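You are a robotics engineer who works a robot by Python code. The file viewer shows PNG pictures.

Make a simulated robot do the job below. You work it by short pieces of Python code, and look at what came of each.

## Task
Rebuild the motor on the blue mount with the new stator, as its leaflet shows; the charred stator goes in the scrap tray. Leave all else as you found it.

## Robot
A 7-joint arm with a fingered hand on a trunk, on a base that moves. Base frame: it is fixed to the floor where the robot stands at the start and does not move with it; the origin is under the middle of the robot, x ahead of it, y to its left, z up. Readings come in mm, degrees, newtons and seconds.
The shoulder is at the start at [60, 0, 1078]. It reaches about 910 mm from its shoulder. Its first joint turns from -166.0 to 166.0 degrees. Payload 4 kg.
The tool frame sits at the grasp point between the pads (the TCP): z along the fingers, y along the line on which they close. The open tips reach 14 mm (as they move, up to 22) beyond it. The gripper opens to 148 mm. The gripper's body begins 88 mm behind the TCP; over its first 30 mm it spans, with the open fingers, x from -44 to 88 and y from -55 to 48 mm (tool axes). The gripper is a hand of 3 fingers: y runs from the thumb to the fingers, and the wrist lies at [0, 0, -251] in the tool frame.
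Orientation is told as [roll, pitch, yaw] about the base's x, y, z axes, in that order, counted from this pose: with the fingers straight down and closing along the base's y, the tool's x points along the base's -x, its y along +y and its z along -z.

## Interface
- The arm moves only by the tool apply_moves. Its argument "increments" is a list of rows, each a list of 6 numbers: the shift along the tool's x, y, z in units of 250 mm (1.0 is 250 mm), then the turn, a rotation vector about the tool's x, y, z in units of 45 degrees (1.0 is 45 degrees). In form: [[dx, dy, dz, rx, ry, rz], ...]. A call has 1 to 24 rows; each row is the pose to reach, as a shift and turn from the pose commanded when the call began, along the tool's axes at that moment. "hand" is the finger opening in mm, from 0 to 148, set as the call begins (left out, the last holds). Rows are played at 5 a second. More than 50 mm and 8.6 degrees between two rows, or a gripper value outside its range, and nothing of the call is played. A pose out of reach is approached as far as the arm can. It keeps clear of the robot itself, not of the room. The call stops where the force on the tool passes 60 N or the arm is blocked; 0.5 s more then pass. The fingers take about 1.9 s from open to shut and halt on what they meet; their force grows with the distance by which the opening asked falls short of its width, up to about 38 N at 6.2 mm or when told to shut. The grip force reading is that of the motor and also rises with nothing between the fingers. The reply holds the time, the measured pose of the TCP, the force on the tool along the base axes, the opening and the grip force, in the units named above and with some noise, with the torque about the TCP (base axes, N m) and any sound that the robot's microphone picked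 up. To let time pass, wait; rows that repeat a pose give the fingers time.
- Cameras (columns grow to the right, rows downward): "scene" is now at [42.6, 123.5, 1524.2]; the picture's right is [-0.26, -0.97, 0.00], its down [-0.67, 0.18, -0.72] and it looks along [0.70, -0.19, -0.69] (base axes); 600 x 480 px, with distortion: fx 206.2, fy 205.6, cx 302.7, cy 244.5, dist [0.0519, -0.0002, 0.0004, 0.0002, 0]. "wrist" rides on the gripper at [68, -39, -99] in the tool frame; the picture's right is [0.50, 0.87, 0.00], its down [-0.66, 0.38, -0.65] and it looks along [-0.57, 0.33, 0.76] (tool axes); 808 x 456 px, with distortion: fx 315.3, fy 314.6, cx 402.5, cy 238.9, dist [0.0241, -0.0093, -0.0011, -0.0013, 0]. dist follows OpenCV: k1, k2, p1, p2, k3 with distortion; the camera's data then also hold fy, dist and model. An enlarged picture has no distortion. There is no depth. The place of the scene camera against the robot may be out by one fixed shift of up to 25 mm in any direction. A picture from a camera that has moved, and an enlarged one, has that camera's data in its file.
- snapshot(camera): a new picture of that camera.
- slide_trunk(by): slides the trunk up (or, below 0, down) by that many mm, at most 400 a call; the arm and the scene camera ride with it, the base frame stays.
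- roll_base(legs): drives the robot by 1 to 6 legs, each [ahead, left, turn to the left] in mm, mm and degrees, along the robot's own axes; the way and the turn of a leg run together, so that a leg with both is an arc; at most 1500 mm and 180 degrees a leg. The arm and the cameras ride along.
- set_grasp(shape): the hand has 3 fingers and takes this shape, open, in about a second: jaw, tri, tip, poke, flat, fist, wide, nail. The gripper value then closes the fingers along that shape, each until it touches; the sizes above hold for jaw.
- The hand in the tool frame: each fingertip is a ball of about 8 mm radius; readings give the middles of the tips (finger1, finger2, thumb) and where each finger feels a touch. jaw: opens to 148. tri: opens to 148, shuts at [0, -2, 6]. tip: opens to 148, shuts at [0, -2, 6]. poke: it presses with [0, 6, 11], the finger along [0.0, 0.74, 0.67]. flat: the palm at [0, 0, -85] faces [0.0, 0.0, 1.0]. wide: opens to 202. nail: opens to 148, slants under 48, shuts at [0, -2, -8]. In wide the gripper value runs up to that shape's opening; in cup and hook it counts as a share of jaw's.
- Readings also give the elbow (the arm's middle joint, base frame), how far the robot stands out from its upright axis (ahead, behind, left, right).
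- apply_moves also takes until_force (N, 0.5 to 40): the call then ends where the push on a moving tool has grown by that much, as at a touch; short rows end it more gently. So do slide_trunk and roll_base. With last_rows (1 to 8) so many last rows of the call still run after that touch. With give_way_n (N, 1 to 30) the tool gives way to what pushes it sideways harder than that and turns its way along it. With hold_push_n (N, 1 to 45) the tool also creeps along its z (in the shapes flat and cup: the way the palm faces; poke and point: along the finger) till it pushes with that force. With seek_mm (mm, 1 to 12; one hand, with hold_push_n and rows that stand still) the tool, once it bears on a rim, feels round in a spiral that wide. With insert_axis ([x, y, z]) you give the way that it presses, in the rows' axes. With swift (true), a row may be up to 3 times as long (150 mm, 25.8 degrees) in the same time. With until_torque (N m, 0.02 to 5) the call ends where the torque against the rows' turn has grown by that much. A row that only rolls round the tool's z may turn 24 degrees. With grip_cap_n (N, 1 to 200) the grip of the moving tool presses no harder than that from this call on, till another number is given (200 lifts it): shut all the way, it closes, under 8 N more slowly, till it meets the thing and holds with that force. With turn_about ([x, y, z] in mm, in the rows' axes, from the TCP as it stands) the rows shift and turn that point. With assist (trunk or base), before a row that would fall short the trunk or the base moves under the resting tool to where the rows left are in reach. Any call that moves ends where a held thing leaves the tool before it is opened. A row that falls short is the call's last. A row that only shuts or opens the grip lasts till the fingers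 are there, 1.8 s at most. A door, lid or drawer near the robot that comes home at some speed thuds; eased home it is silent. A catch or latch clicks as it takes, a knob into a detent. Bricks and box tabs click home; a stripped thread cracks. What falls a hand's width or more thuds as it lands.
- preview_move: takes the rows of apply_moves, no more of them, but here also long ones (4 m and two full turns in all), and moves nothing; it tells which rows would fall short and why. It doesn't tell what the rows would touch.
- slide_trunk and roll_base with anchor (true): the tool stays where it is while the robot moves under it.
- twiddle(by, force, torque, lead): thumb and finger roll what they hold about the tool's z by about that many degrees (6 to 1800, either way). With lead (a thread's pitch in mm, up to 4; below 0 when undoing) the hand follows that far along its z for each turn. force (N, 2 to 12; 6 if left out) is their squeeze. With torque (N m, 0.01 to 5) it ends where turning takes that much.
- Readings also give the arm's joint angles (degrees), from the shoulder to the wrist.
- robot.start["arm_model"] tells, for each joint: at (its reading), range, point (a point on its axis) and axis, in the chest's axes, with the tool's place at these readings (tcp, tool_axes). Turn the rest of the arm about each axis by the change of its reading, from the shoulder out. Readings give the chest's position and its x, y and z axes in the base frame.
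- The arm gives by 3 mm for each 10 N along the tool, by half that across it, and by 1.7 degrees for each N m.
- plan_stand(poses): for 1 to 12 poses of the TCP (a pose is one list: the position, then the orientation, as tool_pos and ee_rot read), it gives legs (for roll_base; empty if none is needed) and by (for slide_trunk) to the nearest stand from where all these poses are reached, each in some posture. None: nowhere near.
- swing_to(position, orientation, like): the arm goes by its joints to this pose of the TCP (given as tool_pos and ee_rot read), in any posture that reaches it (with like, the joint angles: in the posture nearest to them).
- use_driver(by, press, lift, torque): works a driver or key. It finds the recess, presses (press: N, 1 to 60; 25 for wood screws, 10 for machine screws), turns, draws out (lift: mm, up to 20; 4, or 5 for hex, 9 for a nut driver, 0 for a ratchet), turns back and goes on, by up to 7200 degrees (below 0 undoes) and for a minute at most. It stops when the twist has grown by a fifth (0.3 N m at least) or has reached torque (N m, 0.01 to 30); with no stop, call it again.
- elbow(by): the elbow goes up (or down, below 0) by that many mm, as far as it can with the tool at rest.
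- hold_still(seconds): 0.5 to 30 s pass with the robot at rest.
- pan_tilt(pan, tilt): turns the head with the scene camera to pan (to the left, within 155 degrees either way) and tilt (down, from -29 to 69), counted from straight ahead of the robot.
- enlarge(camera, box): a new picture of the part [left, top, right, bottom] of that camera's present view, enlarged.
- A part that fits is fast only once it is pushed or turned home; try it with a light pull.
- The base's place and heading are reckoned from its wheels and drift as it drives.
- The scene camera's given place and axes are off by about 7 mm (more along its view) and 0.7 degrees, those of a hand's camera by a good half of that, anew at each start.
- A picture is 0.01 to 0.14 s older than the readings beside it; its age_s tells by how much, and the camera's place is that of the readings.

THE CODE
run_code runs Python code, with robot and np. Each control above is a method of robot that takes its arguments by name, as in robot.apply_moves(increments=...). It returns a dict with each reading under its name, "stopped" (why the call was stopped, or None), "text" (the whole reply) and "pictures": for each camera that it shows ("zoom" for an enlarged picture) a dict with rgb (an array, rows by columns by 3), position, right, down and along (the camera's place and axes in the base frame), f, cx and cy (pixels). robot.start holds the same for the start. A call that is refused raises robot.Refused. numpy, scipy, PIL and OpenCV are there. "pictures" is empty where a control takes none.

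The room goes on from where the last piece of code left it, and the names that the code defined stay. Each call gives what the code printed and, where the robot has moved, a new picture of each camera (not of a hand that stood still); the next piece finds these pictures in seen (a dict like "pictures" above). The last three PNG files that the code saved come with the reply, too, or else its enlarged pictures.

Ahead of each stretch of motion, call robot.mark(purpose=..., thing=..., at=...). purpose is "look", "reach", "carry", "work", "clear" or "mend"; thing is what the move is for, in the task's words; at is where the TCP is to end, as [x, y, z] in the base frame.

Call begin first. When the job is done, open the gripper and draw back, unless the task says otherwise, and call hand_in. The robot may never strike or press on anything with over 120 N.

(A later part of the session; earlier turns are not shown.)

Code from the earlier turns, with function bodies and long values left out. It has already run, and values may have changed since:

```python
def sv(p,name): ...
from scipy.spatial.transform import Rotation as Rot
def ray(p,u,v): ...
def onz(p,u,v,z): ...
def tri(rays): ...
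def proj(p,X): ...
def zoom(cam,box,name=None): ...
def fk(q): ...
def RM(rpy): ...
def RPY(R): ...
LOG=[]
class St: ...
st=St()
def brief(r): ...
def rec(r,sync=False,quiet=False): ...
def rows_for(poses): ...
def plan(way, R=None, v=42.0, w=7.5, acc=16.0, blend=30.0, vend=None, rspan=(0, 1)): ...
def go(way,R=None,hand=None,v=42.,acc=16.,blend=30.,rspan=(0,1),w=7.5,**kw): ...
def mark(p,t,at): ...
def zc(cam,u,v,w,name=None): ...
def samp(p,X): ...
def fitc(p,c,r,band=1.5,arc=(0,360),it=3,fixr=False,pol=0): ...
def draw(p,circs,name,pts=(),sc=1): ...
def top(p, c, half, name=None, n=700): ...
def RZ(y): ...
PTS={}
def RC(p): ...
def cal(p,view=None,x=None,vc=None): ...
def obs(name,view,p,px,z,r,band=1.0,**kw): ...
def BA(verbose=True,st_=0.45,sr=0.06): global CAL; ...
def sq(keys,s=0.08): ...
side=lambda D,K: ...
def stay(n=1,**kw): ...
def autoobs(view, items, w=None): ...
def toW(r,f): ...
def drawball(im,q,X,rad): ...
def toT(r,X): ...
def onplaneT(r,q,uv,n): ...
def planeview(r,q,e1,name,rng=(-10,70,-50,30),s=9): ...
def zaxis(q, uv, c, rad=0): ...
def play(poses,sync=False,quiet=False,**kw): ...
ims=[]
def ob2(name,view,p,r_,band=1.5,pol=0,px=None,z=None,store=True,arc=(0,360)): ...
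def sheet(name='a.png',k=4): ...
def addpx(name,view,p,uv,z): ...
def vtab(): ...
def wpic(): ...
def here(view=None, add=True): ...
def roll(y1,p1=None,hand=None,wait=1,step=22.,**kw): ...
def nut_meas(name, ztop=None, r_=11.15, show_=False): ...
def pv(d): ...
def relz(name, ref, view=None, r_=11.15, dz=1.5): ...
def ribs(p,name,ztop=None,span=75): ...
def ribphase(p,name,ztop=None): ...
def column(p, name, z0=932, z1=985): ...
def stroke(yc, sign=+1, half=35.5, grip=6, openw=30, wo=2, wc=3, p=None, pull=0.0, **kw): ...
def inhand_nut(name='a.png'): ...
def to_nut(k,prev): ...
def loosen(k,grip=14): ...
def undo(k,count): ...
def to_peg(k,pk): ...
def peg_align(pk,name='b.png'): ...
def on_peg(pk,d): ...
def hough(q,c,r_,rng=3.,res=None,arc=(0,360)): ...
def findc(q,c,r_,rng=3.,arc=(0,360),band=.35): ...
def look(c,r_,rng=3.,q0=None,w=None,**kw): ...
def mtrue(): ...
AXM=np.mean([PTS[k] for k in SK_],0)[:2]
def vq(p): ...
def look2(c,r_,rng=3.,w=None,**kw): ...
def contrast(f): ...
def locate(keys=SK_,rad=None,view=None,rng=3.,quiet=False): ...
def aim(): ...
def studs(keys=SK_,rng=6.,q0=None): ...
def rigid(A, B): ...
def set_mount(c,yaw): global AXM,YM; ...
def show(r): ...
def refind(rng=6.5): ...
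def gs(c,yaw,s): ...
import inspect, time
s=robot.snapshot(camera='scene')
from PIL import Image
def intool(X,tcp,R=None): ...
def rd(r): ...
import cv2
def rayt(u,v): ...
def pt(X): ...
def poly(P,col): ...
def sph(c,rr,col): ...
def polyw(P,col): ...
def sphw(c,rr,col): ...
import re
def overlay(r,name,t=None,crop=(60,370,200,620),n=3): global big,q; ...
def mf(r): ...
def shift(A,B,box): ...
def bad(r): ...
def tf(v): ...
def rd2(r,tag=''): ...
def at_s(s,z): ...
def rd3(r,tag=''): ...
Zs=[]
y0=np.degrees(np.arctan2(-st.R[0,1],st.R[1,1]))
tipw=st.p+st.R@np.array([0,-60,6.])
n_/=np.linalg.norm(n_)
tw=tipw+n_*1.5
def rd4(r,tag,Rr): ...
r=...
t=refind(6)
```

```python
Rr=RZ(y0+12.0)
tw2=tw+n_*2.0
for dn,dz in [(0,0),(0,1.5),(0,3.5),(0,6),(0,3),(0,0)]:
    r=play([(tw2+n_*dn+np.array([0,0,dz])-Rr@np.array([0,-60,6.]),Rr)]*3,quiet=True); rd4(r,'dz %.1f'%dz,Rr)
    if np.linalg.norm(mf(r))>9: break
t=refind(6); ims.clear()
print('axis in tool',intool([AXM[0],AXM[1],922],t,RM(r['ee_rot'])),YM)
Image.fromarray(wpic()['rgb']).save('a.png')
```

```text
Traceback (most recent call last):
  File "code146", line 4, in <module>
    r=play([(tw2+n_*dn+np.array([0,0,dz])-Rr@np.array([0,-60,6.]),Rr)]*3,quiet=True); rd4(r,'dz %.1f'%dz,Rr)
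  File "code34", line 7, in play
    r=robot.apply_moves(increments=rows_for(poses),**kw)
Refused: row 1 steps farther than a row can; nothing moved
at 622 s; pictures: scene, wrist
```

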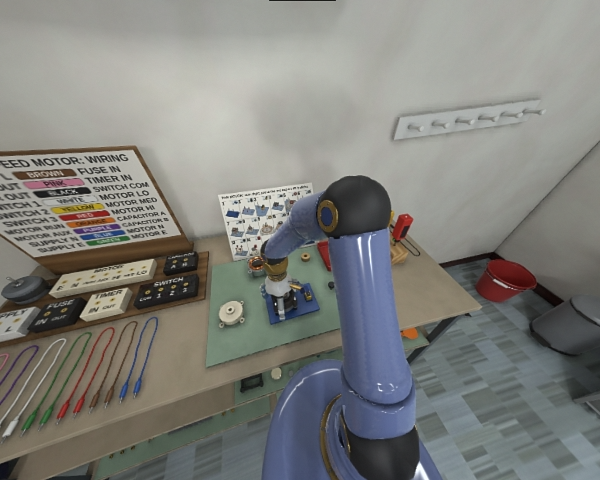

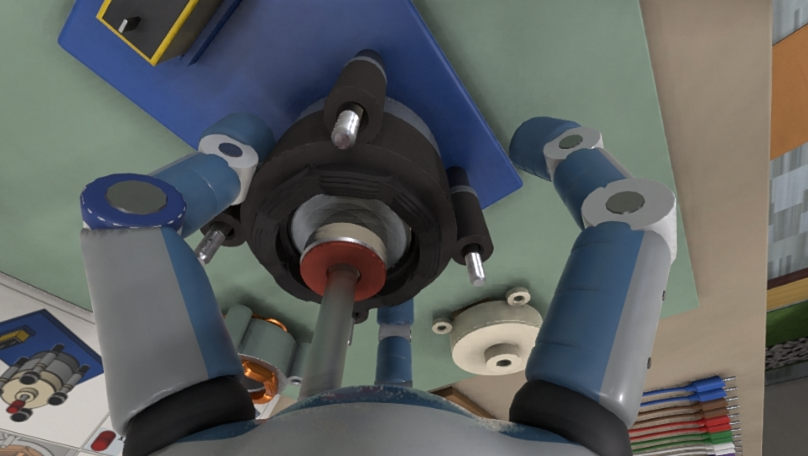

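```python
Rr=RZ(y0+12.0); Rm_=RZ(y0+16.5)
tw2=tw+n_*2.0
first=[(tw-Rm_@np.array([0,-60,6.]),Rm_),(tw-Rr@np.array([0,-60,6.]),Rr)]
for dn,dz in [(0,0),(0,1.5),(0,3.5),(0,6),(0,3),(0,0)]:
    r=play(first+[(tw2+n_*dn+np.array([0,0,dz])-Rr@np.array([0,-60,6.]),Rr)]*3,quiet=True); rd4(r,'dz %.1f'%dz,Rr); first=[]
    if np.linalg.norm(mf(r))>9: break
t=refind(6); ims.clear()
print('axis in tool',intool([AXM[0],AXM[1],922],t,RM(r['ee_rot'])),YM)
Image.fromarray(wpic()['rgb']).save('a.png')
```

```text
dz 0.0 mF [ 0.23 -2.77 -0.16] F [ 0.06 -1.34 -1.  ] M [0.07 0.01 0.  ] [[52.6, 30.4, 5.4], [-52.0, 30.9, 6.1], [0.1, -62.4, 5.6]] [] 
dz 1.5 mF [-0.34 -2.84 -0.64] F [-0.11 -1.71 -0.1 ] M [ 0.08 -0.01  0.01] [[52.6, 30.4, 5.4], [-52.0, 30.9, 6.1], [0.6, -63.2, 6.4]] [] 
dz 3.5 mF [-0.17 -1.93  0.8 ] F [-0.69 -1.55  1.4 ] M [-0.01 -0.03 -0.02] [[52.6, 30.4, 5.4], [-52.0, 30.9, 6.1], [-0.4, -62.1, 5.4]] [] 
dz 6.0 mF [ 0.38 -2.06 -0.33] F [ 0.27 -1.11  0.4 ] M [0.04 0.02 0.  ] [[52.6, 30.4, 5.4], [-52.0, 30.9, 6.1], [-0.4, -62.1, 5.4]] [] 
dz 3.0 mF [-0.25 -2.03  1.17] F [-0.13 -1.04  0.4 ] M [-0.04 -0.    0.  ] [[52.6, 30.4, 5.4], [-52.0, 30.9, 6.1], [-0.4, -62.1, 5.4]] [] 
dz 0.0 mF [ 0.06 -2.84  0.35] F [-0.27 -3.06 -0.4 ] M [ 0.06 -0.01  0.  ] [[52.6, 30.4, 5.4], [-52.0, 30.9, 6.1], [-0.4, -62.1, 5.4]] [] 
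  sFR [682.67 -22.72 958.03] [0.09 1.42] r 1.94 107 ct 184 True
  sFL [669.17  41.61 958.03] [ 0.63 -0.16] r 1.91 120 ct 100 True
  sBL [731.28  52.36 958.03] [-3.18 -3.45] r 1.82 82 ct 49 False
  sBR [746.85  -9.32 958.03] [-1.64  0.78] r 1.91 91 ct 33 True
mount -0.237703605761374 0.974440548025049 [709.71  17.75] [0.06 0.04 0.04]
 used ['sFR', 'sFL', 'sBR'] shift [ 0.2   0.37  1.84  0.01 -0.03 -0.  ] cost 4.0 TCP [704.66  32.84 925.6 ] cmd [704.18  32.67 924.5 ]
axis in tool [  1.62 -15.84   3.56] 11.784629728257192
at 627 s; pictures: scene, wrist, a.png
```

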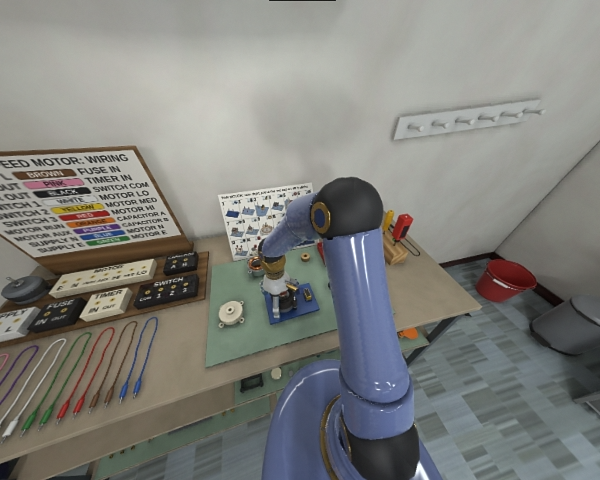

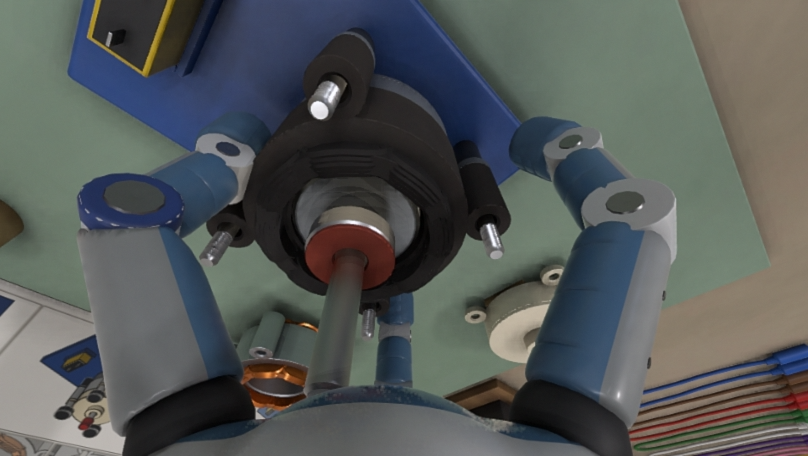

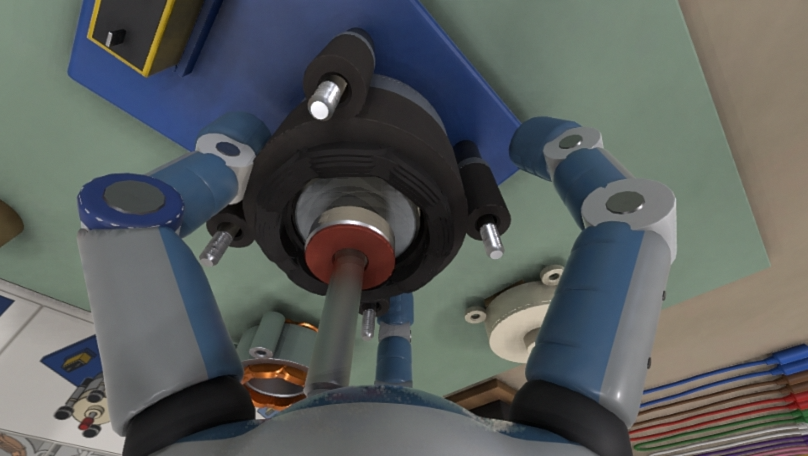

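```python
def timed(sec=1.0):
    t0=time.time(); r=robot.hold_still(seconds=sec); st.last=r; return r,time.time()-t0
for i in range(2):
    r,dt=timed(1.0); rd4(r,'touching %.1fs'%dt,Rr)
r=play([(st.p-n_*7,st.R)]*2,quiet=True)
for i in range(3):
    r,dt=timed(1.0); rd4(r,'free %.1fs'%dt,Rr)
for r_ in LOG:
    if r_['clock']>250: break
    tl=[l for l in r_['text'].split('\n') if l.startswith('touch')]
    if r_['gripper_force']>1.5 or tl:
        ft=np.array(r_['fingertips']); ds=[]
        if tl:
            items=re.findall(r'\[[^\[\]]+\]|-(?=[,\]])',tl[0][8:])
            for i,it in enumerate(items[:3]):
                ds.append('-' if it=='-' else '%.1f'%np.linalg.norm(np.array(eval(it))-ft[i]))
        print(r_['clock'],'z',r_['tool_pos'][2],'F',r_['contact_force'],'gap',r_['finger_gap'],'gf',r_['gripper_force'],ds)
```

```text
touching 18.7s mF [-0.31 -2.57 -0.06] F [-0.96 -1.65  0.4 ] M [ 0.04 -0.01 -0.03] [[52.6, 30.4, 5.4], [-52.0, 30.9, 6.1], [-0.4, -62.1, 5.4]] [] 
touching 19.0s mF [-0.24 -2.53 -0.04] F [-0.8  -1.29  0.  ] M [ 0.03 -0.03  0.  ] [[52.6, 30.4, 5.4], [-52.0, 30.9, 6.1], [-0.4, -62.1, 5.4]] [] 
free 1.2s mF [ 0.03  0.13 -0.08] F [ 0.16 -0.62 -0.4 ] M [ 0.01 -0.01  0.02] [[52.6, 30.4, 5.4], [-52.0, 30.9, 6.1], [-0.2, -60.1, 6.4]] [] 
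free 1.0s mF [-0.04  0.19 -0.05] F [-0.79 -0.3  -0.6 ] M [ 0.02 -0.03  0.  ] [[52.6, 30.4, 5.4], [-52.0, 30.9, 6.1], [-0.2, -60.1, 6.4]] [] 
free 1.0s mF [ 0.16 -0.06  0.06] F [ 0.31  0.19 -0.1 ] M [-0.04  0.04  0.  ] [[52.6, 30.4, 5.4], [-52.0, 30.9, 6.1], [-0.2, -60.1, 6.4]] [] 
9.3 z 1029.8 F [0.3, 0.0, -0.5] gap 55.0 gf 4.4 []
13.1 z 995.5 F [-0.2, -0.3, -2.5] gap 10.9 gf 16.9 ['2.7', '4.1', '3.3']
14.9 z 996.3 F [-0.7, -0.1, 0.7] gap 15.9 gf 0.2 ['6.4', '-', '-']
18.3 z 1005.8 F [-0.5, -0.5, -0.1] gap 14.6 gf 5.8 ['6.3', '5.0', '4.7']
20.0 z 1028.1 F [-0.3, -1.0, 0.4] gap 14.6 gf 5.5 ['6.3', '4.3', '5.0']
22.6 z 915.1 F [-0.8, 0.0, -0.3] gap 15.1 gf 5.5 ['6.6', '5.6', '5.8']
24.8 z 883.0 F [-0.6, 0.7, 2.9] gap 15.5 gf 6.3 ['4.3', '4.1', '5.9']
31.7 z 979.3 F [0.8, 0.5, 0.4] gap 16.8 gf 0.1 ['5.9', '5.5', '4.6']
41.9 z 980.1 F [0.8, -3.6, 1.6] gap 11.0 gf 8.1 ['3.1', '2.8', '2.6']
46.7 z 979.9 F [0.2, -3.0, -0.6] gap 13.9 gf 4.1 ['1.9', '2.9', '3.1']
50.4 z 980.1 F [-1.1, -3.0, 1.9] gap 14.0 gf 4.1 ['2.1', '1.7', '2.6']
54.6 z 978.5 F [-2.0, -3.9, 0.2] gap 22.5 gf 5.9 ['5.9', '7.1', '4.8']
58.6 z 978.5 F [-0.4, -2.7, -0.8] gap 20.7 gf 5.7 ['3.2', '4.3', '2.9']
62.8 z 978.5 F [-2.0, -1.5, -0.6] gap 21.0 gf 4.7 ['3.0', '4.1', '4.3']
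67.0 z 979.2 F [-0.7, -0.5, 0.9] gap 15.6 gf 5.8 ['1.3', '2.0', '2.2']
71.2 z 980.4 F [0.7, -4.1, 0.2] gap 15.0 gf 6.2 ['3.6', '2.6', '0.9']
75.9 z 980.5 F [0.2, -1.3, 0.1] gap 20.1 gf 3.9 ['2.6', '2.5', '3.2']
80.5 z 980.7 F [0.3, -2.7, -0.2] gap 19.7 gf 5.5 ['3.6', '3.8', '3.2']
85.4 z 980.3 F [-0.3, -4.0, -4.4] gap 21.7 gf 5.9 ['3.8', '6.0', '4.9']
90.2 z 979.6 F [0.1, -1.7, -0.2] gap 18.6 gf 4.1 ['3.6', '2.5', '4.4']
94.8 z 979.5 F [1.4, -1.8, -0.3] gap 22.3 gf 5.5 ['4.5', '4.4', '4.0']
99.4 z 980.2 F [0.3, -3.7, -4.3] gap 23.1 gf 6.0 ['7.1', '5.0', '6.4']
103.8 z 980.0 F [-0.6, -3.3, 0.5] gap 22.3 gf 5.8 ['5.7', '5.2', '5.5']
108.3 z 980.5 F [0.3, -3.5, -5.6] gap 16.5 gf 5.9 ['3.7', '2.1', '3.5']
113.0 z 979.3 F [0.5, -3.2, 0.3] gap 18.4 gf 6.2 ['6.1', '5.5', '5.1']
117.4 z 981.2 F [0.3, -3.8, -3.2] gap 18.3 gf 6.6 ['5.3', '6.7', '6.2']
122.4 z 981.6 F [-0.6, -3.4, 0.0] gap 22.0 gf 5.4 ['6.1', '5.4', '6.4']
127.0 z 981.1 F [1.6, -3.7, -4.1] gap 21.8 gf 5.8 ['6.7', '5.7', '5.9']
131.4 z 981.5 F [0.4, -3.1, -0.6] gap 21.0 gf 5.9 ['6.8', '6.0', '5.9']
136.2 z 984.0 F [0.3, -0.3, -0.3] gap 20.4 gf 4.3 ['5.8', '6.8', '6.1']
137.5 z 1000.9 F [0.0, -0.2, -0.3] gap 20.5 gf 4.1 ['6.6', '6.1', '6.3']
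139.8 z 920.9 F [0.1, -1.4, -0.5] gap 22.4 gf 4.4 ['8.0', '6.4', '5.9']
141.9 z 899.0 F [-1.0, 0.7, 1.2] gap 21.4 gf 4.8 ['5.9', '6.5', '6.5']
151.1 z 979.4 F [-2.2, -0.1, 0.8] gap 18.1 gf 14.0 ['3.0', '2.6', '2.6']
155.7 z 978.8 F [-0.5, -0.7, 1.1] gap 17.1 gf 4.4 ['3.8', '2.4', '2.1']
160.2 z 979.2 F [-0.3, -2.6, 0.5] gap 13.8 gf 6.5 ['4.0', '2.4', '3.0']
164.5 z 979.2 F [-4.3, -2.1, 1.7] gap 16.6 gf 6.4 ['2.6', '3.6', '2.4']
168.9 z 978.3 F [-1.9, -0.6, 0.2] gap 17.2 gf 6.6 ['2.4', '2.8', '2.3']
173.6 z 977.9 F [1.0, -2.4, 0.5] gap 19.2 gf 6.3 ['5.3', '4.0', '3.8']
178.0 z 978.9 F [-0.3, -3.0, -0.4] gap 17.1 gf 5.5 ['3.8', '2.3', '3.0']
182.3 z 979.2 F [-0.6, -3.6, 0.3] gap 16.6 gf 6.4 ['1.7', '3.7', '2.5']
186.8 z 978.1 F [-2.9, -2.5, 0.4] gap 16.4 gf 5.9 ['2.2', '3.5', '2.5']
191.3 z 978.5 F [0.0, -2.4, 0.3] gap 17.5 gf 5.9 ['4.4', '3.5', '3.8']
196.0 z 979.5 F [-0.3, -2.9, 0.4] gap 19.6 gf 5.7 ['5.5', '5.0', '4.7']
200.4 z 979.0 F [-1.6, -2.0, -0.2] gap 12.8 gf 6.3 ['1.4', '1.6', '2.4']
204.8 z 980.1 F [-0.4, -0.7, 0.1] gap 21.3 gf 5.9 ['5.2', '6.1', '5.9']
209.3 z 978.9 F [-1.7, -2.2, 0.5] gap 21.9 gf 6.1 ['3.9', '4.7', '4.1']
213.5 z 979.5 F [-0.9, -2.4, -0.6] gap 17.7 gf 6.0 ['5.3', '4.5', '4.1']
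217.9 z 978.7 F [-0.4, -2.2, 0.1] gap 20.8 gf 6.2 ['7.1', '6.8', '4.2']
222.4 z 980.0 F [-0.8, -3.3, -1.3] gap 23.0 gf 5.9 ['5.5', '6.1', '6.1']
226.8 z 981.8 F [1.0, -3.5, 0.5] gap 21.7 gf 5.7 ['5.8', '5.6', '6.4']
231.1 z 980.6 F [1.2, -3.4, -0.3] gap 20.4 gf 6.2 ['5.8', '5.7', '5.4']
235.4 z 980.6 F [-0.3, -3.2, -0.2] gap 21.7 gf 6.4 ['6.4', '6.8', '5.7']
239.8 z 981.6 F [0.0, -3.8, -2.5] gap 22.5 gf 5.4 ['6.5', '6.4', '5.5']
245.2 z 983.8 F [-0.6, -2.9, -0.9] gap 21.6 gf 6.0 ['5.0', '4.7', '5.3']
246.4 z 995.7 F [0.7, -0.8, -0.3] gap 21.5 gf 5.7 ['5.3', '5.6', '6.6']
248.9 z 921.1 F [0.9, 0.7, -0.5] gap 22.4 gf 6.1 ['5.7', '5.1', '6.2']
at 633 s; pictures: scene, wrist
```

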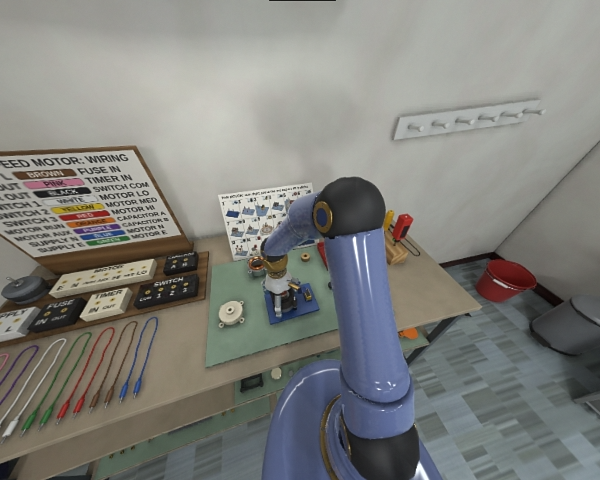

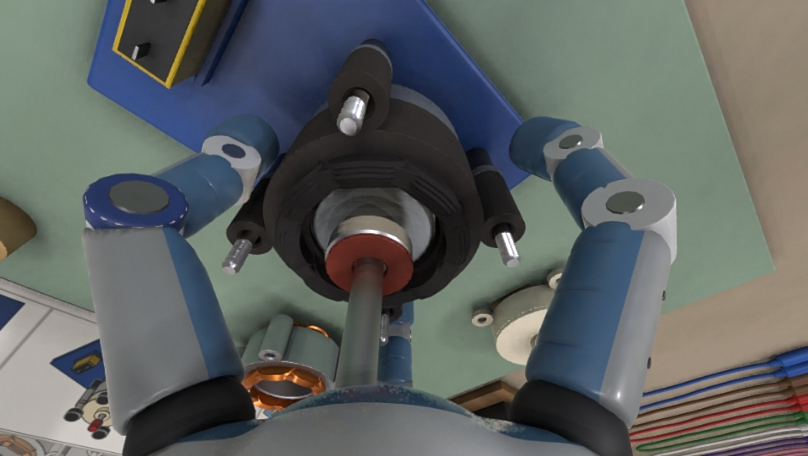

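```python
g=gs(AXM,YM,0)
mark('mend','charred stator',[g[0],g[1],1032])
r=go([[st.p[0],st.p[1],985],[g[0],g[1],1032]],R=RZ(YM),v=45,blend=25,rspan=(0.5,1)); rd(r)
r=robot.set_grasp(shape='flat'); st.last=r; LOG.append({k:v for k,v in r.items() if k!='pictures'})
print(r['text'])
c=zc('scene',288,280,90,'c.png')
```

```text
t=634.6 pos=[709.3, 15.5, 1033.2] rot=[0.1, -0.4, 12.0] F=[0.6, 0.7, 0.0] M=[0.0, 0.01, -0.02] gap=100.8 gf=0.0 cmd [ 709.71   17.75 1032.  ]
634.6 [ 709.3   15.5 1033.2] [ 0.1 -0.4 12. ] F [0.6, 0.7, 0.0] M [0.0, 0.01, -0.02] gap 100.8 gf 0.0 [[52.6, 30.4, 5.4], [-52.0, 30.9, 6.1], [-0.2, -60.1, 6.4]] [] None
clock: 635.5
tool_pos: [709.7, 15.7, 1033.0]
ee_rot: [0.3, -0.4, 12.0]
contact_force: [0.4, 0.5, -0.4]
moment: [-0.02, -0.01, -0.01]
finger_gap: 0.2
gripper_force: 0.1
shape: flat
fingertips: [[14.9, 12.7, 14.8], [-21.7, 11.5, 15.7], [0.1, 29.4, -7.6]]
joint angles: [8.4, 18.1, 23.8, 110.7, -8.9, 52.6, -72.8]
elbow: [462.1, -116.1, 1448.4]
trunk travel left (down, up): [-575.0, 15.0]
robot x, y, heading: [264.5, -143.2, 9.2]
stands out: [515.0, 324.0, 320.0, 296.0]
chest position: [265.4, -143.1, 1138.5]
chest axes: [[0.9864, 0.1642, -0.0001], [-0.1642, 0.9864, -0.0001], [0.0, 0.0001, 1.0]]
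head pan, tilt: [-15.0, 43.8]
stops so far: 2, the hardest at 76 N
at 635 s; pictures: scene, wrist, c.png
```

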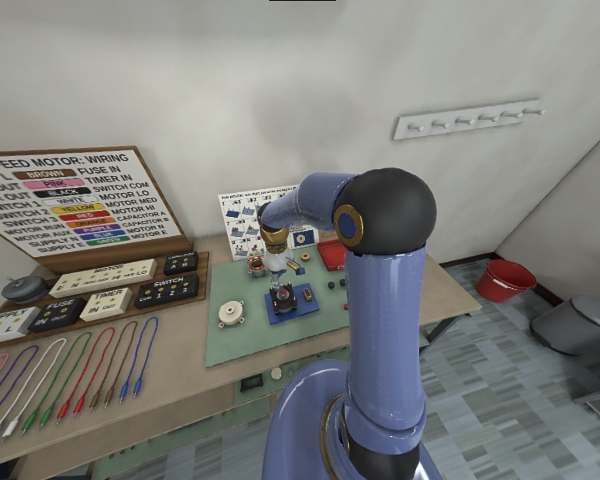

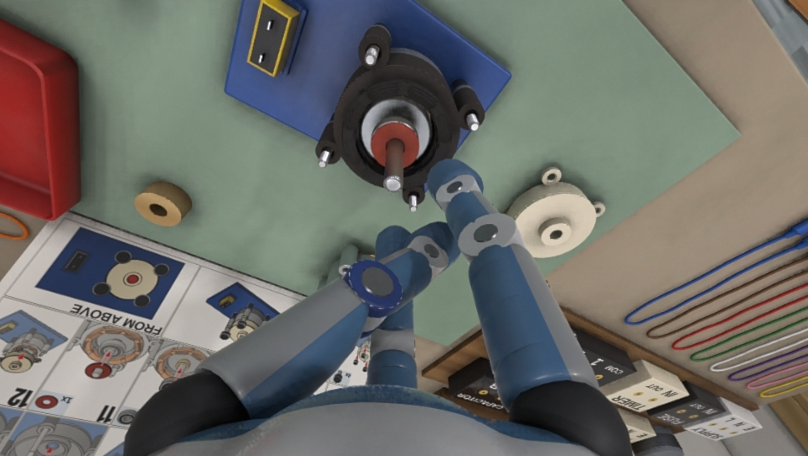

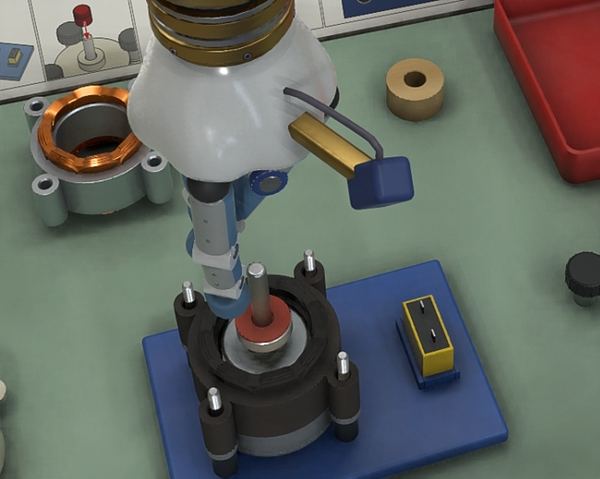

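```python
pics=[]
for sh in ['wide','jaw']:
    r=robot.set_grasp(shape=sh); st.last=r
    print(sh,r['finger_gap'],r['fingertips'])
    r=stay(1,hand=76,quiet=True); print(sh,r['finger_gap'],r['fingertips'])
    pics.append(wpic()['rgb'])
Image.fromarray(np.vstack(pics)).save('a.png')
```

```text
wide 190.6 [[93.6, 53.9, -10.4], [-93.7, 52.4, -10.0], [0.0, -102.2, -7.8]]
wide 75.3 [[39.4, 22.7, 6.0], [-38.7, 23.4, 5.6], [-0.3, -46.0, 5.9]]
jaw 140.7 [[70.1, 40.3, 6.1], [-69.8, 39.9, 6.3], [0.5, -79.7, 6.8]]
jaw 74.8 [[38.5, 22.4, 6.3], [-39.8, 23.2, 5.9], [0.4, -45.8, 5.4]]
at 642 s; pictures: scene, wrist, a.png
```

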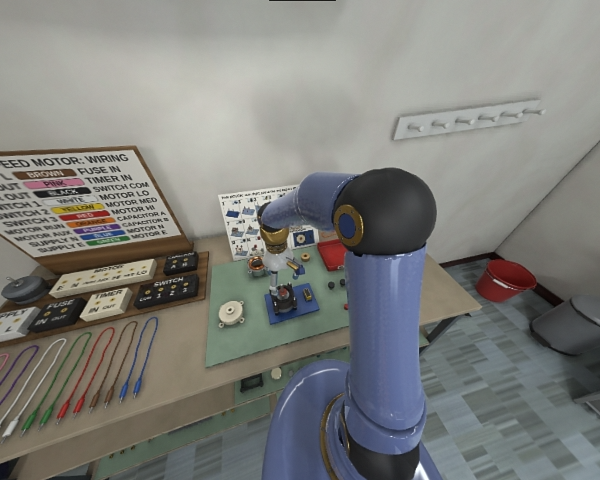

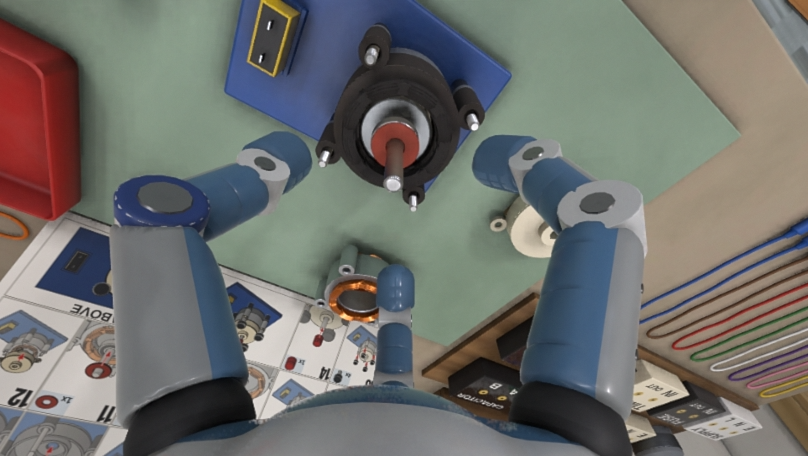

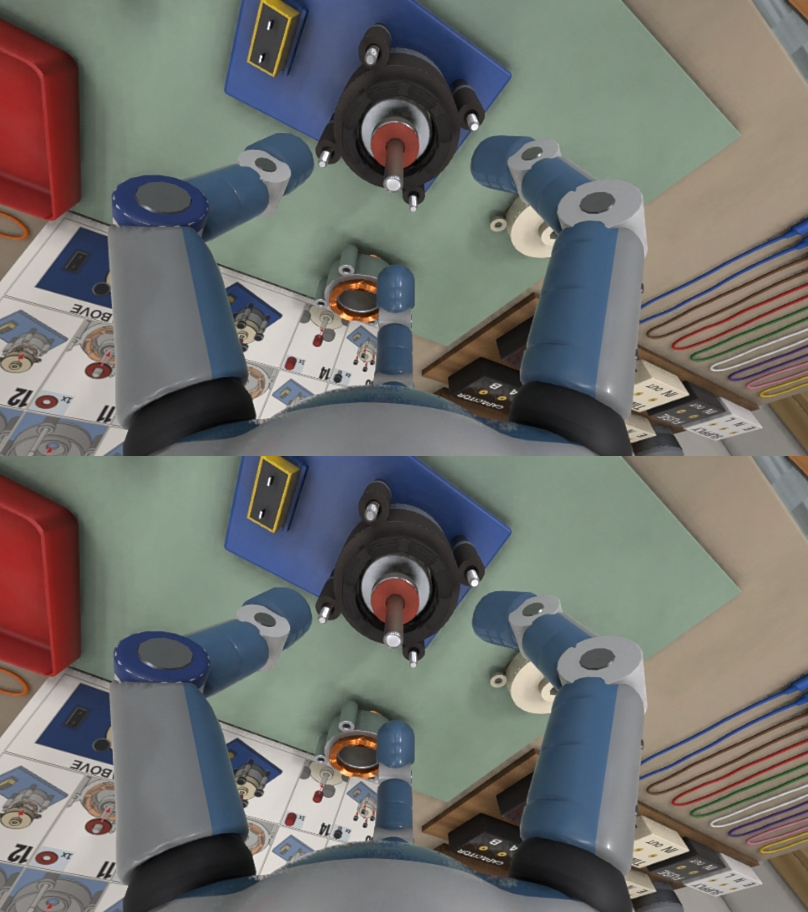

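```python
c=zc('scene',272,240,130,'c.png')
b=zc('wrist',345,290,230,'b.png')
q=cal(wpic())
for uv in [(75,212),(200,252),(310,288),(440,338)]:
    print(uv,np.round(onz(q,uv[0],uv[1],866),1))
# finger geometry with the calibrated camera
Rn=RM(st.last['ee_rot']); T=q['position']-Rn@mtrue()
def tool_on_plane(u,v,xx):
    P=np.array(onz(q,u,v,900.)); o=Rn.T@(q['position']-T); d=Rn.T@(P-q['position'])
    return o+d*(xx-o[0])/d[0]
for nm,uv,xx in [('dist76',(264,164),9),('mid76',(165,195),12),('dist101',(232,150),9),('mid101',(138,195),12)]:
    print(nm,np.round(tool_on_plane(*uv,xx),1))
```

```text
(75, 212) [1025.5 -156.1  866. ]
(200, 252) [996.9 -38.6 866. ]
(310, 288) [966.8  91.8 866. ]
(440, 338) [933.9 307.  866. ]
dist76 [  9.  -51.8 -14.5]
mid76 [ 12.  -63.9 -46.4]
dist101 [  9.  -61.4 -14.8]
mid101 [ 12.  -67.5 -49.3]
at 642 s; pictures: c.png, b.png
```

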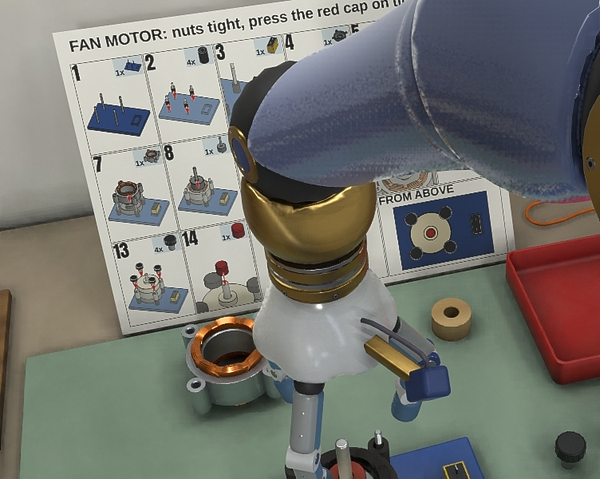

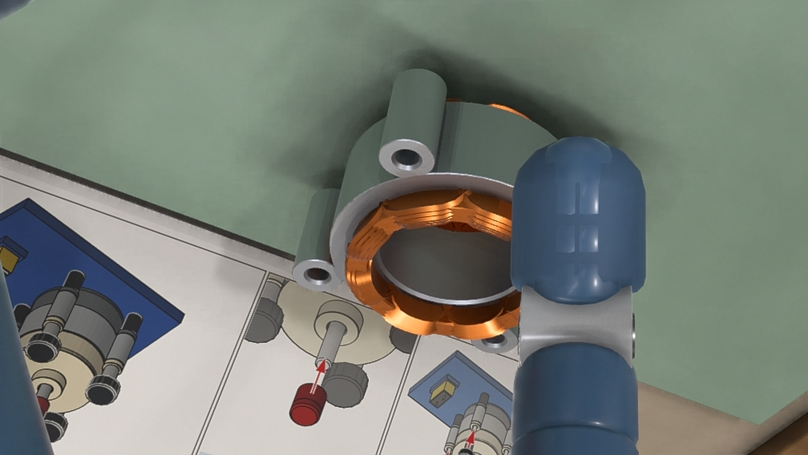

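```python
NS=np.array([885.0,112.5]); YN=9.15
g=gs(NS,YN,3.5)
mark('reach','new stator',[g[0],g[1],896])
r=go([[790,62,1020],[g[0],g[1],975],[g[0],g[1],940]],R=RZ(YN),hand=108,v=45,blend=30); rd(r)
t=locate(['eFR','eFL','eBL','eBR'],rng=4); ims.clear()
print('axis in tool',intool([NS[0],NS[1],900],t,RM(r['ee_rot'])))
Image.fromarray(wpic()['rgb']).save('a.png')
```

```text
t=644.7 pos=[884.0, 109.0, 941.0] rot=[0.3, -0.1, 9.2] F=[-0.9, -0.2, 0.3] M=[0.03, 0.0, 0.01] gap=107.1 gf=0.0 cmd [885.56 109.04 940.  ]
644.7 [884. 109. 941.] [ 0.3 -0.1  9.2] F [-0.9, -0.2, 0.3] M [0.03, 0.0, 0.01] gap 107.1 gf 0.0 [[53.1, 31.0, 6.2], [-54.5, 30.9, 6.1], [0.3, -62.5, 6.6]] [] None
  eFR [-1.79  4.09] r 4.60 92 ct 2 False
  eFL [0.92 0.36] r 4.68 98 ct 3 False
  eBL [2.58 3.99] r 4.58 100 ct 18 True
  eBR [-3.94  3.65] r 4.63 94 ct 3 False
 used ['eBL'] shift [-0.83 -1.94 -1.93 -0.05  0.03 -0.01] cost 9.9 TCP [882.63 108.11 938.13] cmd [885.56 109.04 940.  ]
axis in tool [-2.97  3.75 38.15]
at 645 s; pictures: scene, wrist, a.png
```

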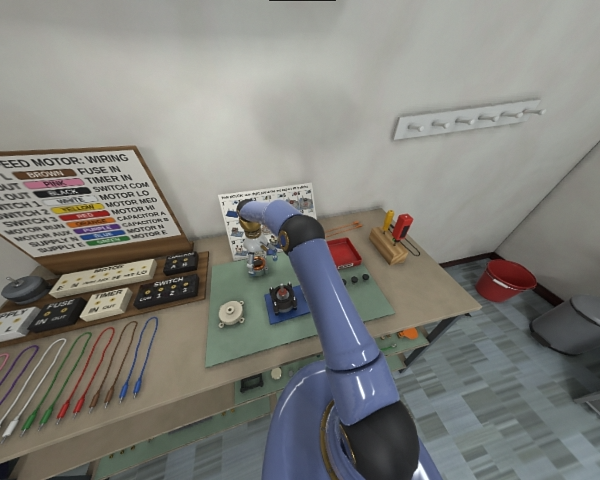

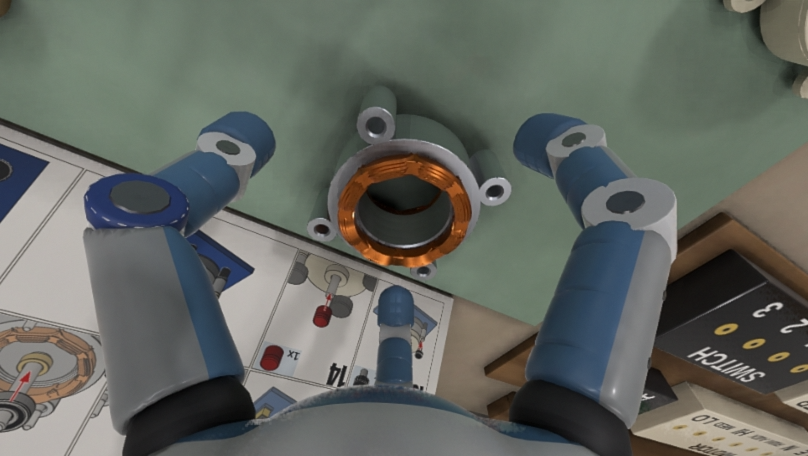

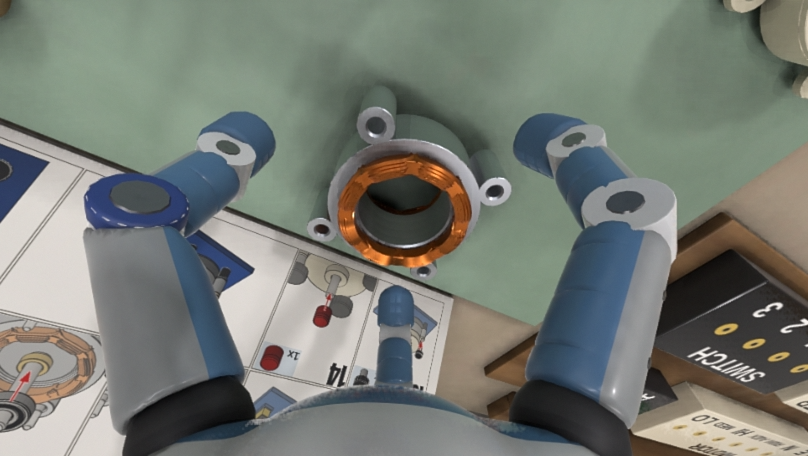

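```python
q=cal(wpic())
E={}
for k,uv in {'eFR':(376,126),'eFL':(495,191),'eBR':(321,229),'eBL':(424,270)}.items():
    E[k]=np.array(onz(q,uv[0],uv[1],910.7)); print(k,np.round(E[k],1),np.round(PTS[k],1))
print(np.mean(list(E.values()),0))
tiles=[zc('wrist',uv[0],uv[1],135)['rgb'][:,176:632] for uv in [(376,126),(495,191),(321,229),(424,270)]]
Image.fromarray(np.vstack([np.hstack(tiles[:2]),np.hstack(tiles[2:])])).save('a.png')
```

```text
eFR [865.4  85.3 910.7] [857.1  73.8 910.7]
eFL [854.1 151.1 910.7] [846.3 140.4 910.7]
eBR [931.3  95.8 910.7] [923.6  84.6 910.7]
eBL [919.6 161.9 910.7] [912.8 151.1 910.7]
[892.62 123.53 910.7 ]
at 645 s; pictures: a.png
```

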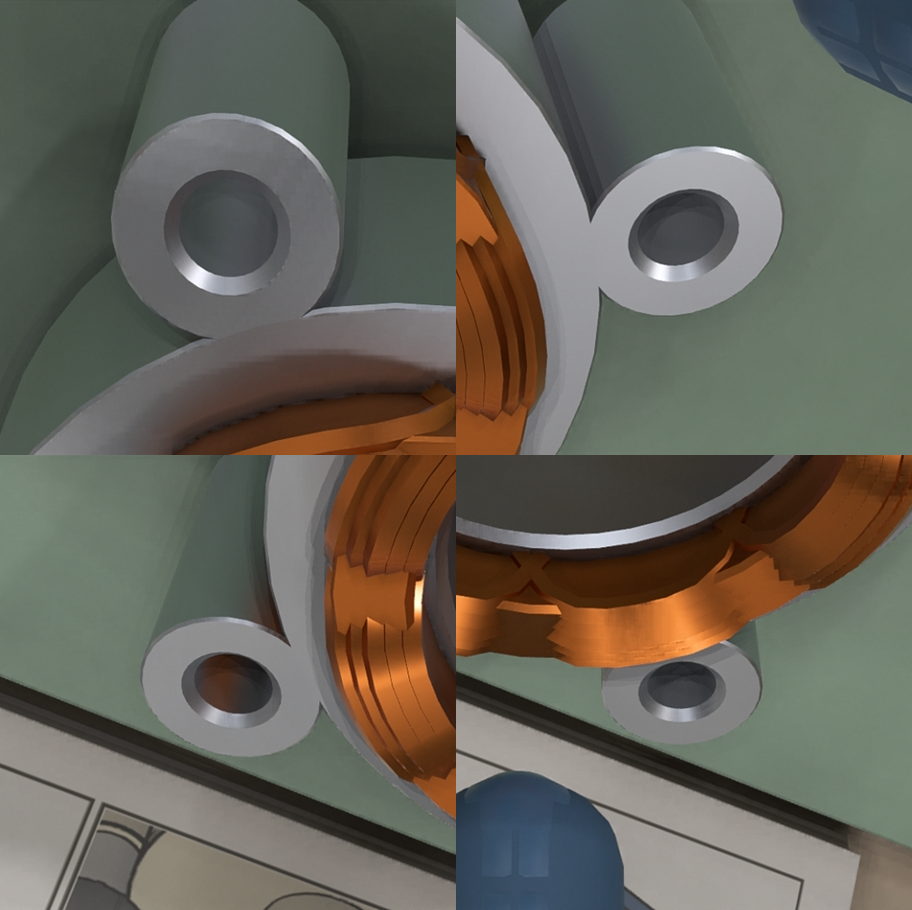

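```python
old=np.array(Image.open('s.png')).astype(float)
sn=robot.snapshot(camera='scene')['pictures']['scene']; new=sn['rgb'].astype(float)
print(sn['position'],sn['right'],sn['along']); print(s['pictures']['scene']['position'],s['pictures']['scene']['right'],s['pictures']['scene']['along'])
def pshift(A,B,box):
    l,t_,r_,b=box
    a=A[t_:b,l:r_].mean(2).astype(np.float32); c=B[t_:b,l:r_].mean(2).astype(np.float32)
    W=np.eye(2,3,dtype=np.float32)
    try:
        cc,W=cv2.findTransformECC(a,c,W,cv2.MOTION_TRANSLATION,(3,200,1e-6),None,3)
        return np.round(W[:,2],2),round(cc,3)
    except Exception as e: return None
for k,b in {'cover':(212,292,256,338),'board':(20,170,170,240),'switch':(120,250,205,305),'hooks':(395,95,550,145),'bucket':(470,255,540,305),'leaflet':(218,195,238,262),'floor':(470,330,590,450),'cables':(20,330,160,430),'matL':(200,340,240,380)}.items():
    print(k,pshift(old,new,b))
im=np.hstack([old[170:400,190:440],new[170:400,190:440]]).astype(np.uint8)
Image.fromarray(cv2.resize(im,None,fx=3,fy=3,interpolation=cv2.INTER_CUBIC)).save('a.png')
```

```text
[ 287.4  -14.3 1585.5] [-0.1 -1.   0. ] [ 0.72 -0.07 -0.69]
[ 287.4  -14.3 1585.3] [-0.1 -1.   0. ] [ 0.72 -0.07 -0.69]
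cover (array([-1.92, -1.96], dtype=float32), 0.984)
board (array([0.01, 0.06], dtype=float32), 0.999)
switch (array([0.03, 0.01], dtype=float32), 0.999)
hooks (array([-0.01,  0.02], dtype=float32), 0.996)
bucket (array([-0.01, -0.01], dtype=float32), 1.0)
leaflet (array([-0.11, -0.02], dtype=float32), 0.978)
floor (array([-0.02, -0.02], dtype=float32), 1.0)
cables (array([0.06, 0.06], dtype=float32), 0.997)
matL (array([-2.06, -3.51], dtype=float32), 0.949)
at 645 s; pictures: a.png
```

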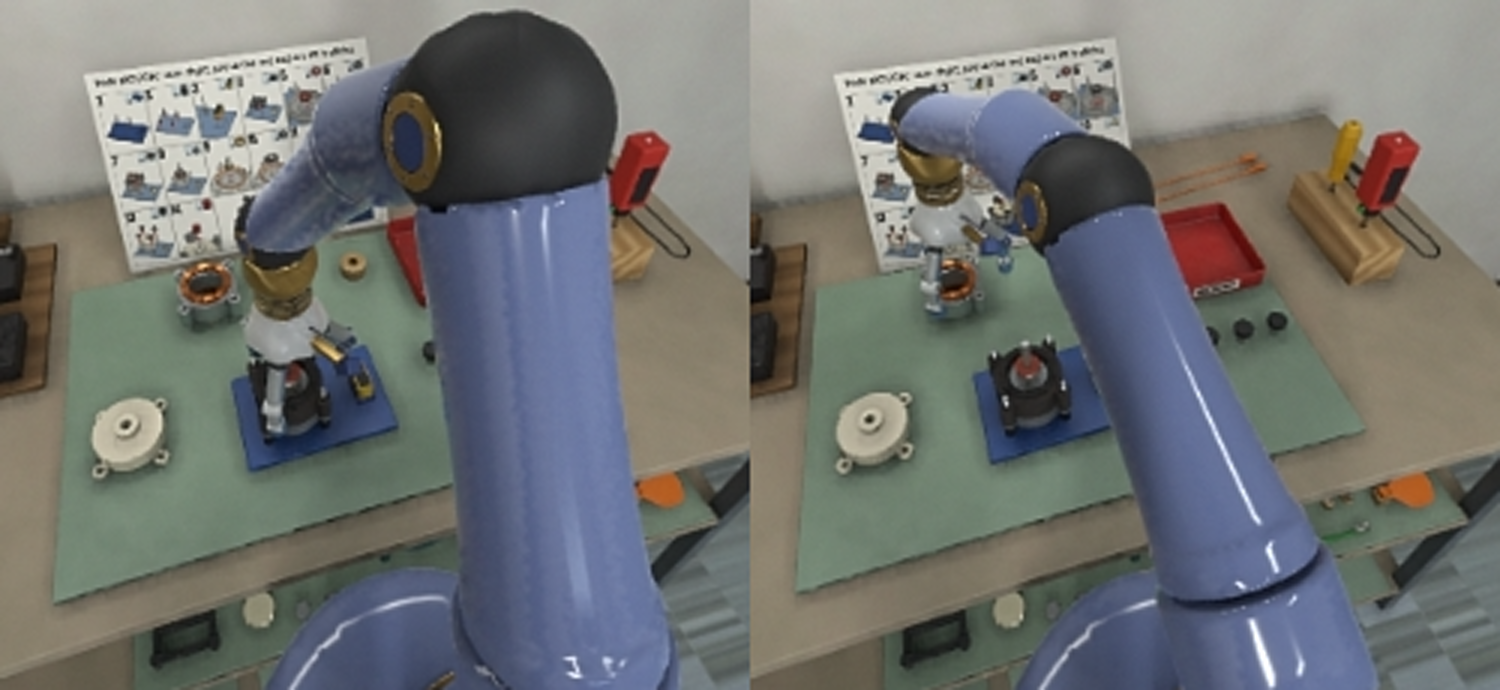

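```python
def ears(guess,z,rng=2.0,keys=None,quiet=False,q0=None):
    q0=q0 or cal(wpic()); out={}
    for k in (keys or guess):
        f=look(np.array([guess[k][0],guess[k][1],z]),4.6,rng,q0=q0)
        if f is None: continue
        ct=contrast(f); ok=f['inl']>70 and abs(f['r']-4.6)<.35 and ct>10
        if not quiet: print(' ',k,np.round(f['c'],2),'r %.2f'%f['r'],f['inl'],'ct %.0f'%ct,ok)
        if ok: out[k]=f['c']
    ims.clear(); return out,q0
SQ={'eFR':np.array([-1,-1.]),'eFL':np.array([-1,1.]),'eBL':np.array([1,1.]),'eBR':np.array([1,-1.])}
def sqfit(Ed,q0,z):
    A=np.array([SQ[k]*47.65/np.sqrt(2) for k in Ed]); B=np.array([Ed[k][:2] for k in Ed])
    a=(A-A.mean(0))@[1,1j]; b=(B-B.mean(0))@[1,1j]; m=(b*a.conj()).sum()/(abs(a)**2).sum()
    c=B.mean(0)@[1,1j]-m*(A.mean(0)@[1,1j]); o=q0['position']
    cc=o[:2]+(np.array([c.real,c.imag])-o[:2])/abs(m); zz=o[2]+(z-o[2])/abs(m)
    return cc,zz,np.degrees(np.angle(m)),np.abs(b-m*a).max()
Ed,q0=ears(E,910.7)
NS,zN,YN,res=sqfit(Ed,q0,910.7); print(NS,zN,YN,res)
T=q0['position']-RM(st.last['ee_rot'])@mtrue(); print('TCP',T,st.p)
g=gs(NS,YN,3.0)+(st.p-T)[:2]
mark('reach','new stator',[g[0],g[1],896])
r=go([[g[0],g[1],930],[g[0],g[1],896]],R=RZ(YN),v=30,blend=8); rd(r)
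for k in SQ: E[k]=np.r_[NS+47.65/np.sqrt(2)*(Rot.from_euler('z',YN,degrees=True).as_matrix()[:2,:2]@SQ[k]),zN]
Ed,q0=ears(E,zN,rng=3)
if len(Ed)>=2:
    c_,z_,y_,res=sqfit(Ed,q0,zN); T=q0['position']-RM(st.last['ee_rot'])@mtrue()
    print(c_,z_,y_,res,'in tool',intool([c_[0],c_[1],z_],T,RM(r['ee_rot'])))
Image.fromarray(wpic()['rgb']).save('a.png')
```

```text
eFR [865.89  85.59 910.7 ] r 4.61 116 ct 54 True
  eFL [854.75 151.58 910.7 ] r 4.60 112 ct 142 True
  eBR [931.89  96.66 910.7 ] r 4.60 112 ct 105 True
  eBL [920.77 162.66 910.7 ] r 4.59 117 ct 77 True
[893.84 124.55] 909.7723286285234 9.548458026594469 0.023489458615423654
TCP [883.46 110.05 940.06] [885.56 109.04 940.  ]
t=646.0 pos=[895.2, 120.3, 897.3] rot=[0.3, -0.2, 9.6] F=[0.1, -0.1, -0.2] M=[-0.01, 0.01, 0.01] gap=107.1 gf=0.0 cmd [896.43 120.59 896.  ]
646.0 [895.2 120.3 897.3] [ 0.3 -0.2  9.6] F [0.1, -0.1, -0.2] M [-0.01, 0.01, 0.01] gap 107.1 gf 0.0 [[53.1, 31.0, 6.2], [-54.5, 30.9, 6.1], [0.3, -62.5, 6.6]] [] None
  eFR [865.55  85.12 909.77] r 4.58 111 ct 89 True
  eFL [854.65 150.75 909.77] r 4.58 116 ct 118 True
  eBR [931.09  96.   909.77] r 4.57 105 ct 83 True
  eBL [920.26 161.6  909.77] r 4.57 98 ct 50 True
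[893.75 124.08] 908.5161238477673 9.404255041807522 0.030253866434846895 in tool [  0.01   4.13 -12.21]
at 646 s; pictures: scene, wrist, a.png
```

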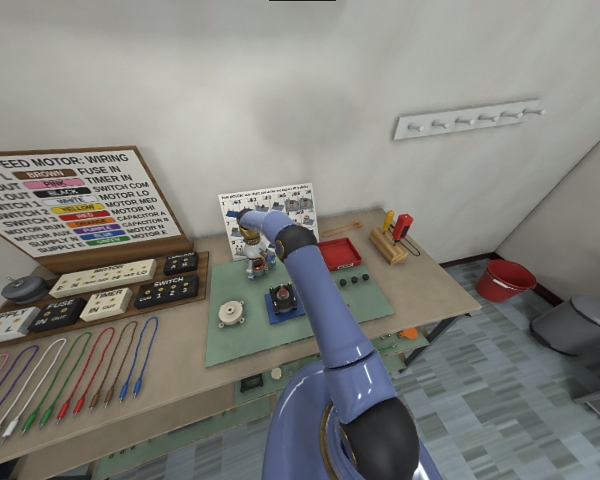

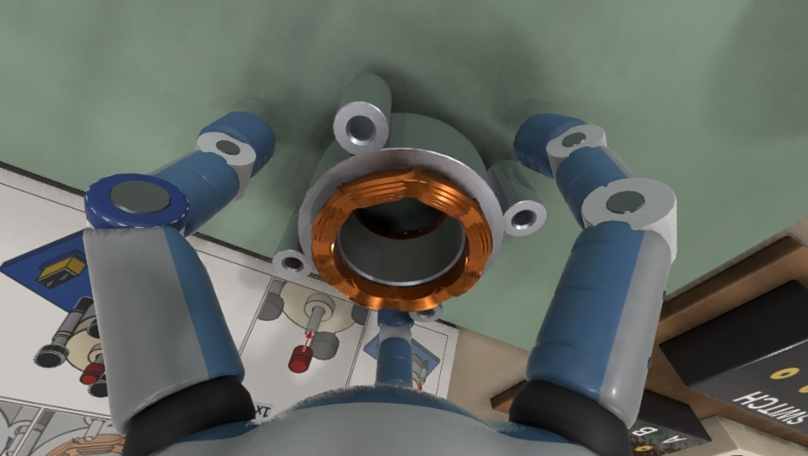

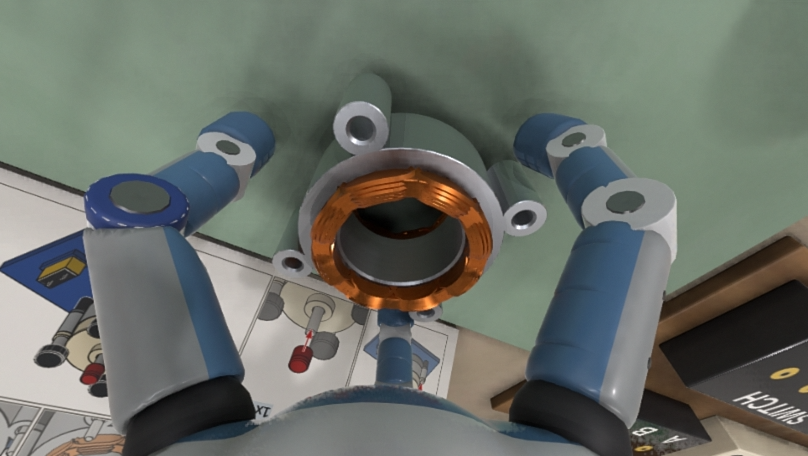

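```python
mark('work','new stator',[896.4,120.6,906])
p0=st.p.copy()
t0=time.time(); r=stay(1,hand=0,grip_cap_n=10,quiet=True); print('%.0fs'%(time.time()-t0),end=' '); rd(r)
t0=time.time(); r=stay(3,quiet=True); print('%.0fs'%(time.time()-t0),end=' '); rd(r)
if not bad(r):
    for dz in (2,4,7,10):
        t0=time.time(); r=play([(p0+np.array([0,0,dz]),st.R)]*3,quiet=True); print(dz,'%.0fs'%(time.time()-t0),end=' '); rd(r)
        if bad(r): break
```

```text
14s 648.3 [895.2 120.3 897.1] [ 0.3 -0.2  9.6] F [0.6, 0.4, 0.6] M [-0.03, -0.01, -0.04] gap 74.8 gf 9.9 [[41.8, 23.9, 5.4], [-41.9, 24.0, 5.9], [0.2, -42.6, 6.1]] ['mean force: [0.03, -0.34, -0.03]', 'touch: [[37.2, 20.6, 4.3], [-37.2, 21.7, 5.1], [0.1, -37.3, 6.4]]'] None
6s 649.0 [895.2 120.3 897. ] [ 0.3 -0.2  9.6] F [0.2, -0.4, 0.3] M [0.0, 0.03, -0.02] gap 74.8 gf 10.6 [[41.2, 23.5, 6.1], [-40.7, 24.1, 5.8], [0.2, -42.6, 6.1]] ['mean force: [-0.28, -0.54, -0.53]', 'touch: [[36.9, 21.3, 5.0], [-37.0, 20.9, 4.2], [-0.2, -37.0, 6.4]]'] None
2 7s 649.7 [895.4 120.4 897.4] [ 0.3 -0.1  9.6] F [-1.2, -0.8, -3.8] M [0.01, 0.0, 0.0] gap 74.8 gf 10.6 [[41.2, 23.5, 6.1], [-40.7, 24.1, 5.8], [0.2, -42.6, 6.1]] ['mean force: [-0.44, -0.69, -5.18]', 'touch: [[37.8, 21.5, 4.7], [-36.6, 21.2, 5.6], [0.3, -36.9, 5.6]]'] None
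4 5s 650.4 [896.8 121.2 897.1] [ 0.3 -0.1  9.6] F [-1.4, -0.6, -6.5] M [-0.04, -0.01, -0.03] gap 74.8 gf 9.9 [[41.2, 23.5, 6.1], [-40.7, 24.1, 5.8], [0.2, -42.6, 6.1]] ['mean force: [0.16, 0.36, -6.83]', 'touch: [[37.0, 21.0, 4.8], [-36.5, 20.6, 6.5], [-0.3, -37.2, 6.1]]'] None
7 2s 651.5 [895.9 120.7 902.7] [ 0.3 -0.1  9.6] F [0.0, 0.0, -7.7] M [-0.05, 0.0, -0.02] gap 74.8 gf 10.7 [[41.2, 23.5, 6.1], [-40.7, 24.1, 5.8], [0.2, -42.6, 6.1]] ['mean force: [0.17, 0.15, -8.26]', 'touch: [[36.3, 21.4, 4.6], [-37.3, 20.7, 6.5], [-0.4, -37.4, 6.3]]'] None
10 1s 652.3 [896.1 120.6 906.5] [ 0.3 -0.2  9.6] F [-0.2, -0.3, -7.4] M [-0.03, -0.02, 0.02] gap 74.8 gf 9.7 [[41.2, 23.5, 6.1], [-40.7, 24.1, 5.8], [0.2, -42.6, 6.1]] ['mean force: [0.11, 0.02, -8.51]', 'touch: [[36.6, 21.2, 4.6], [-36.8, 21.0, 5.6], [0.3, -37.4, 6.1]]'] None
at 652 s; pictures: scene, wrist
```

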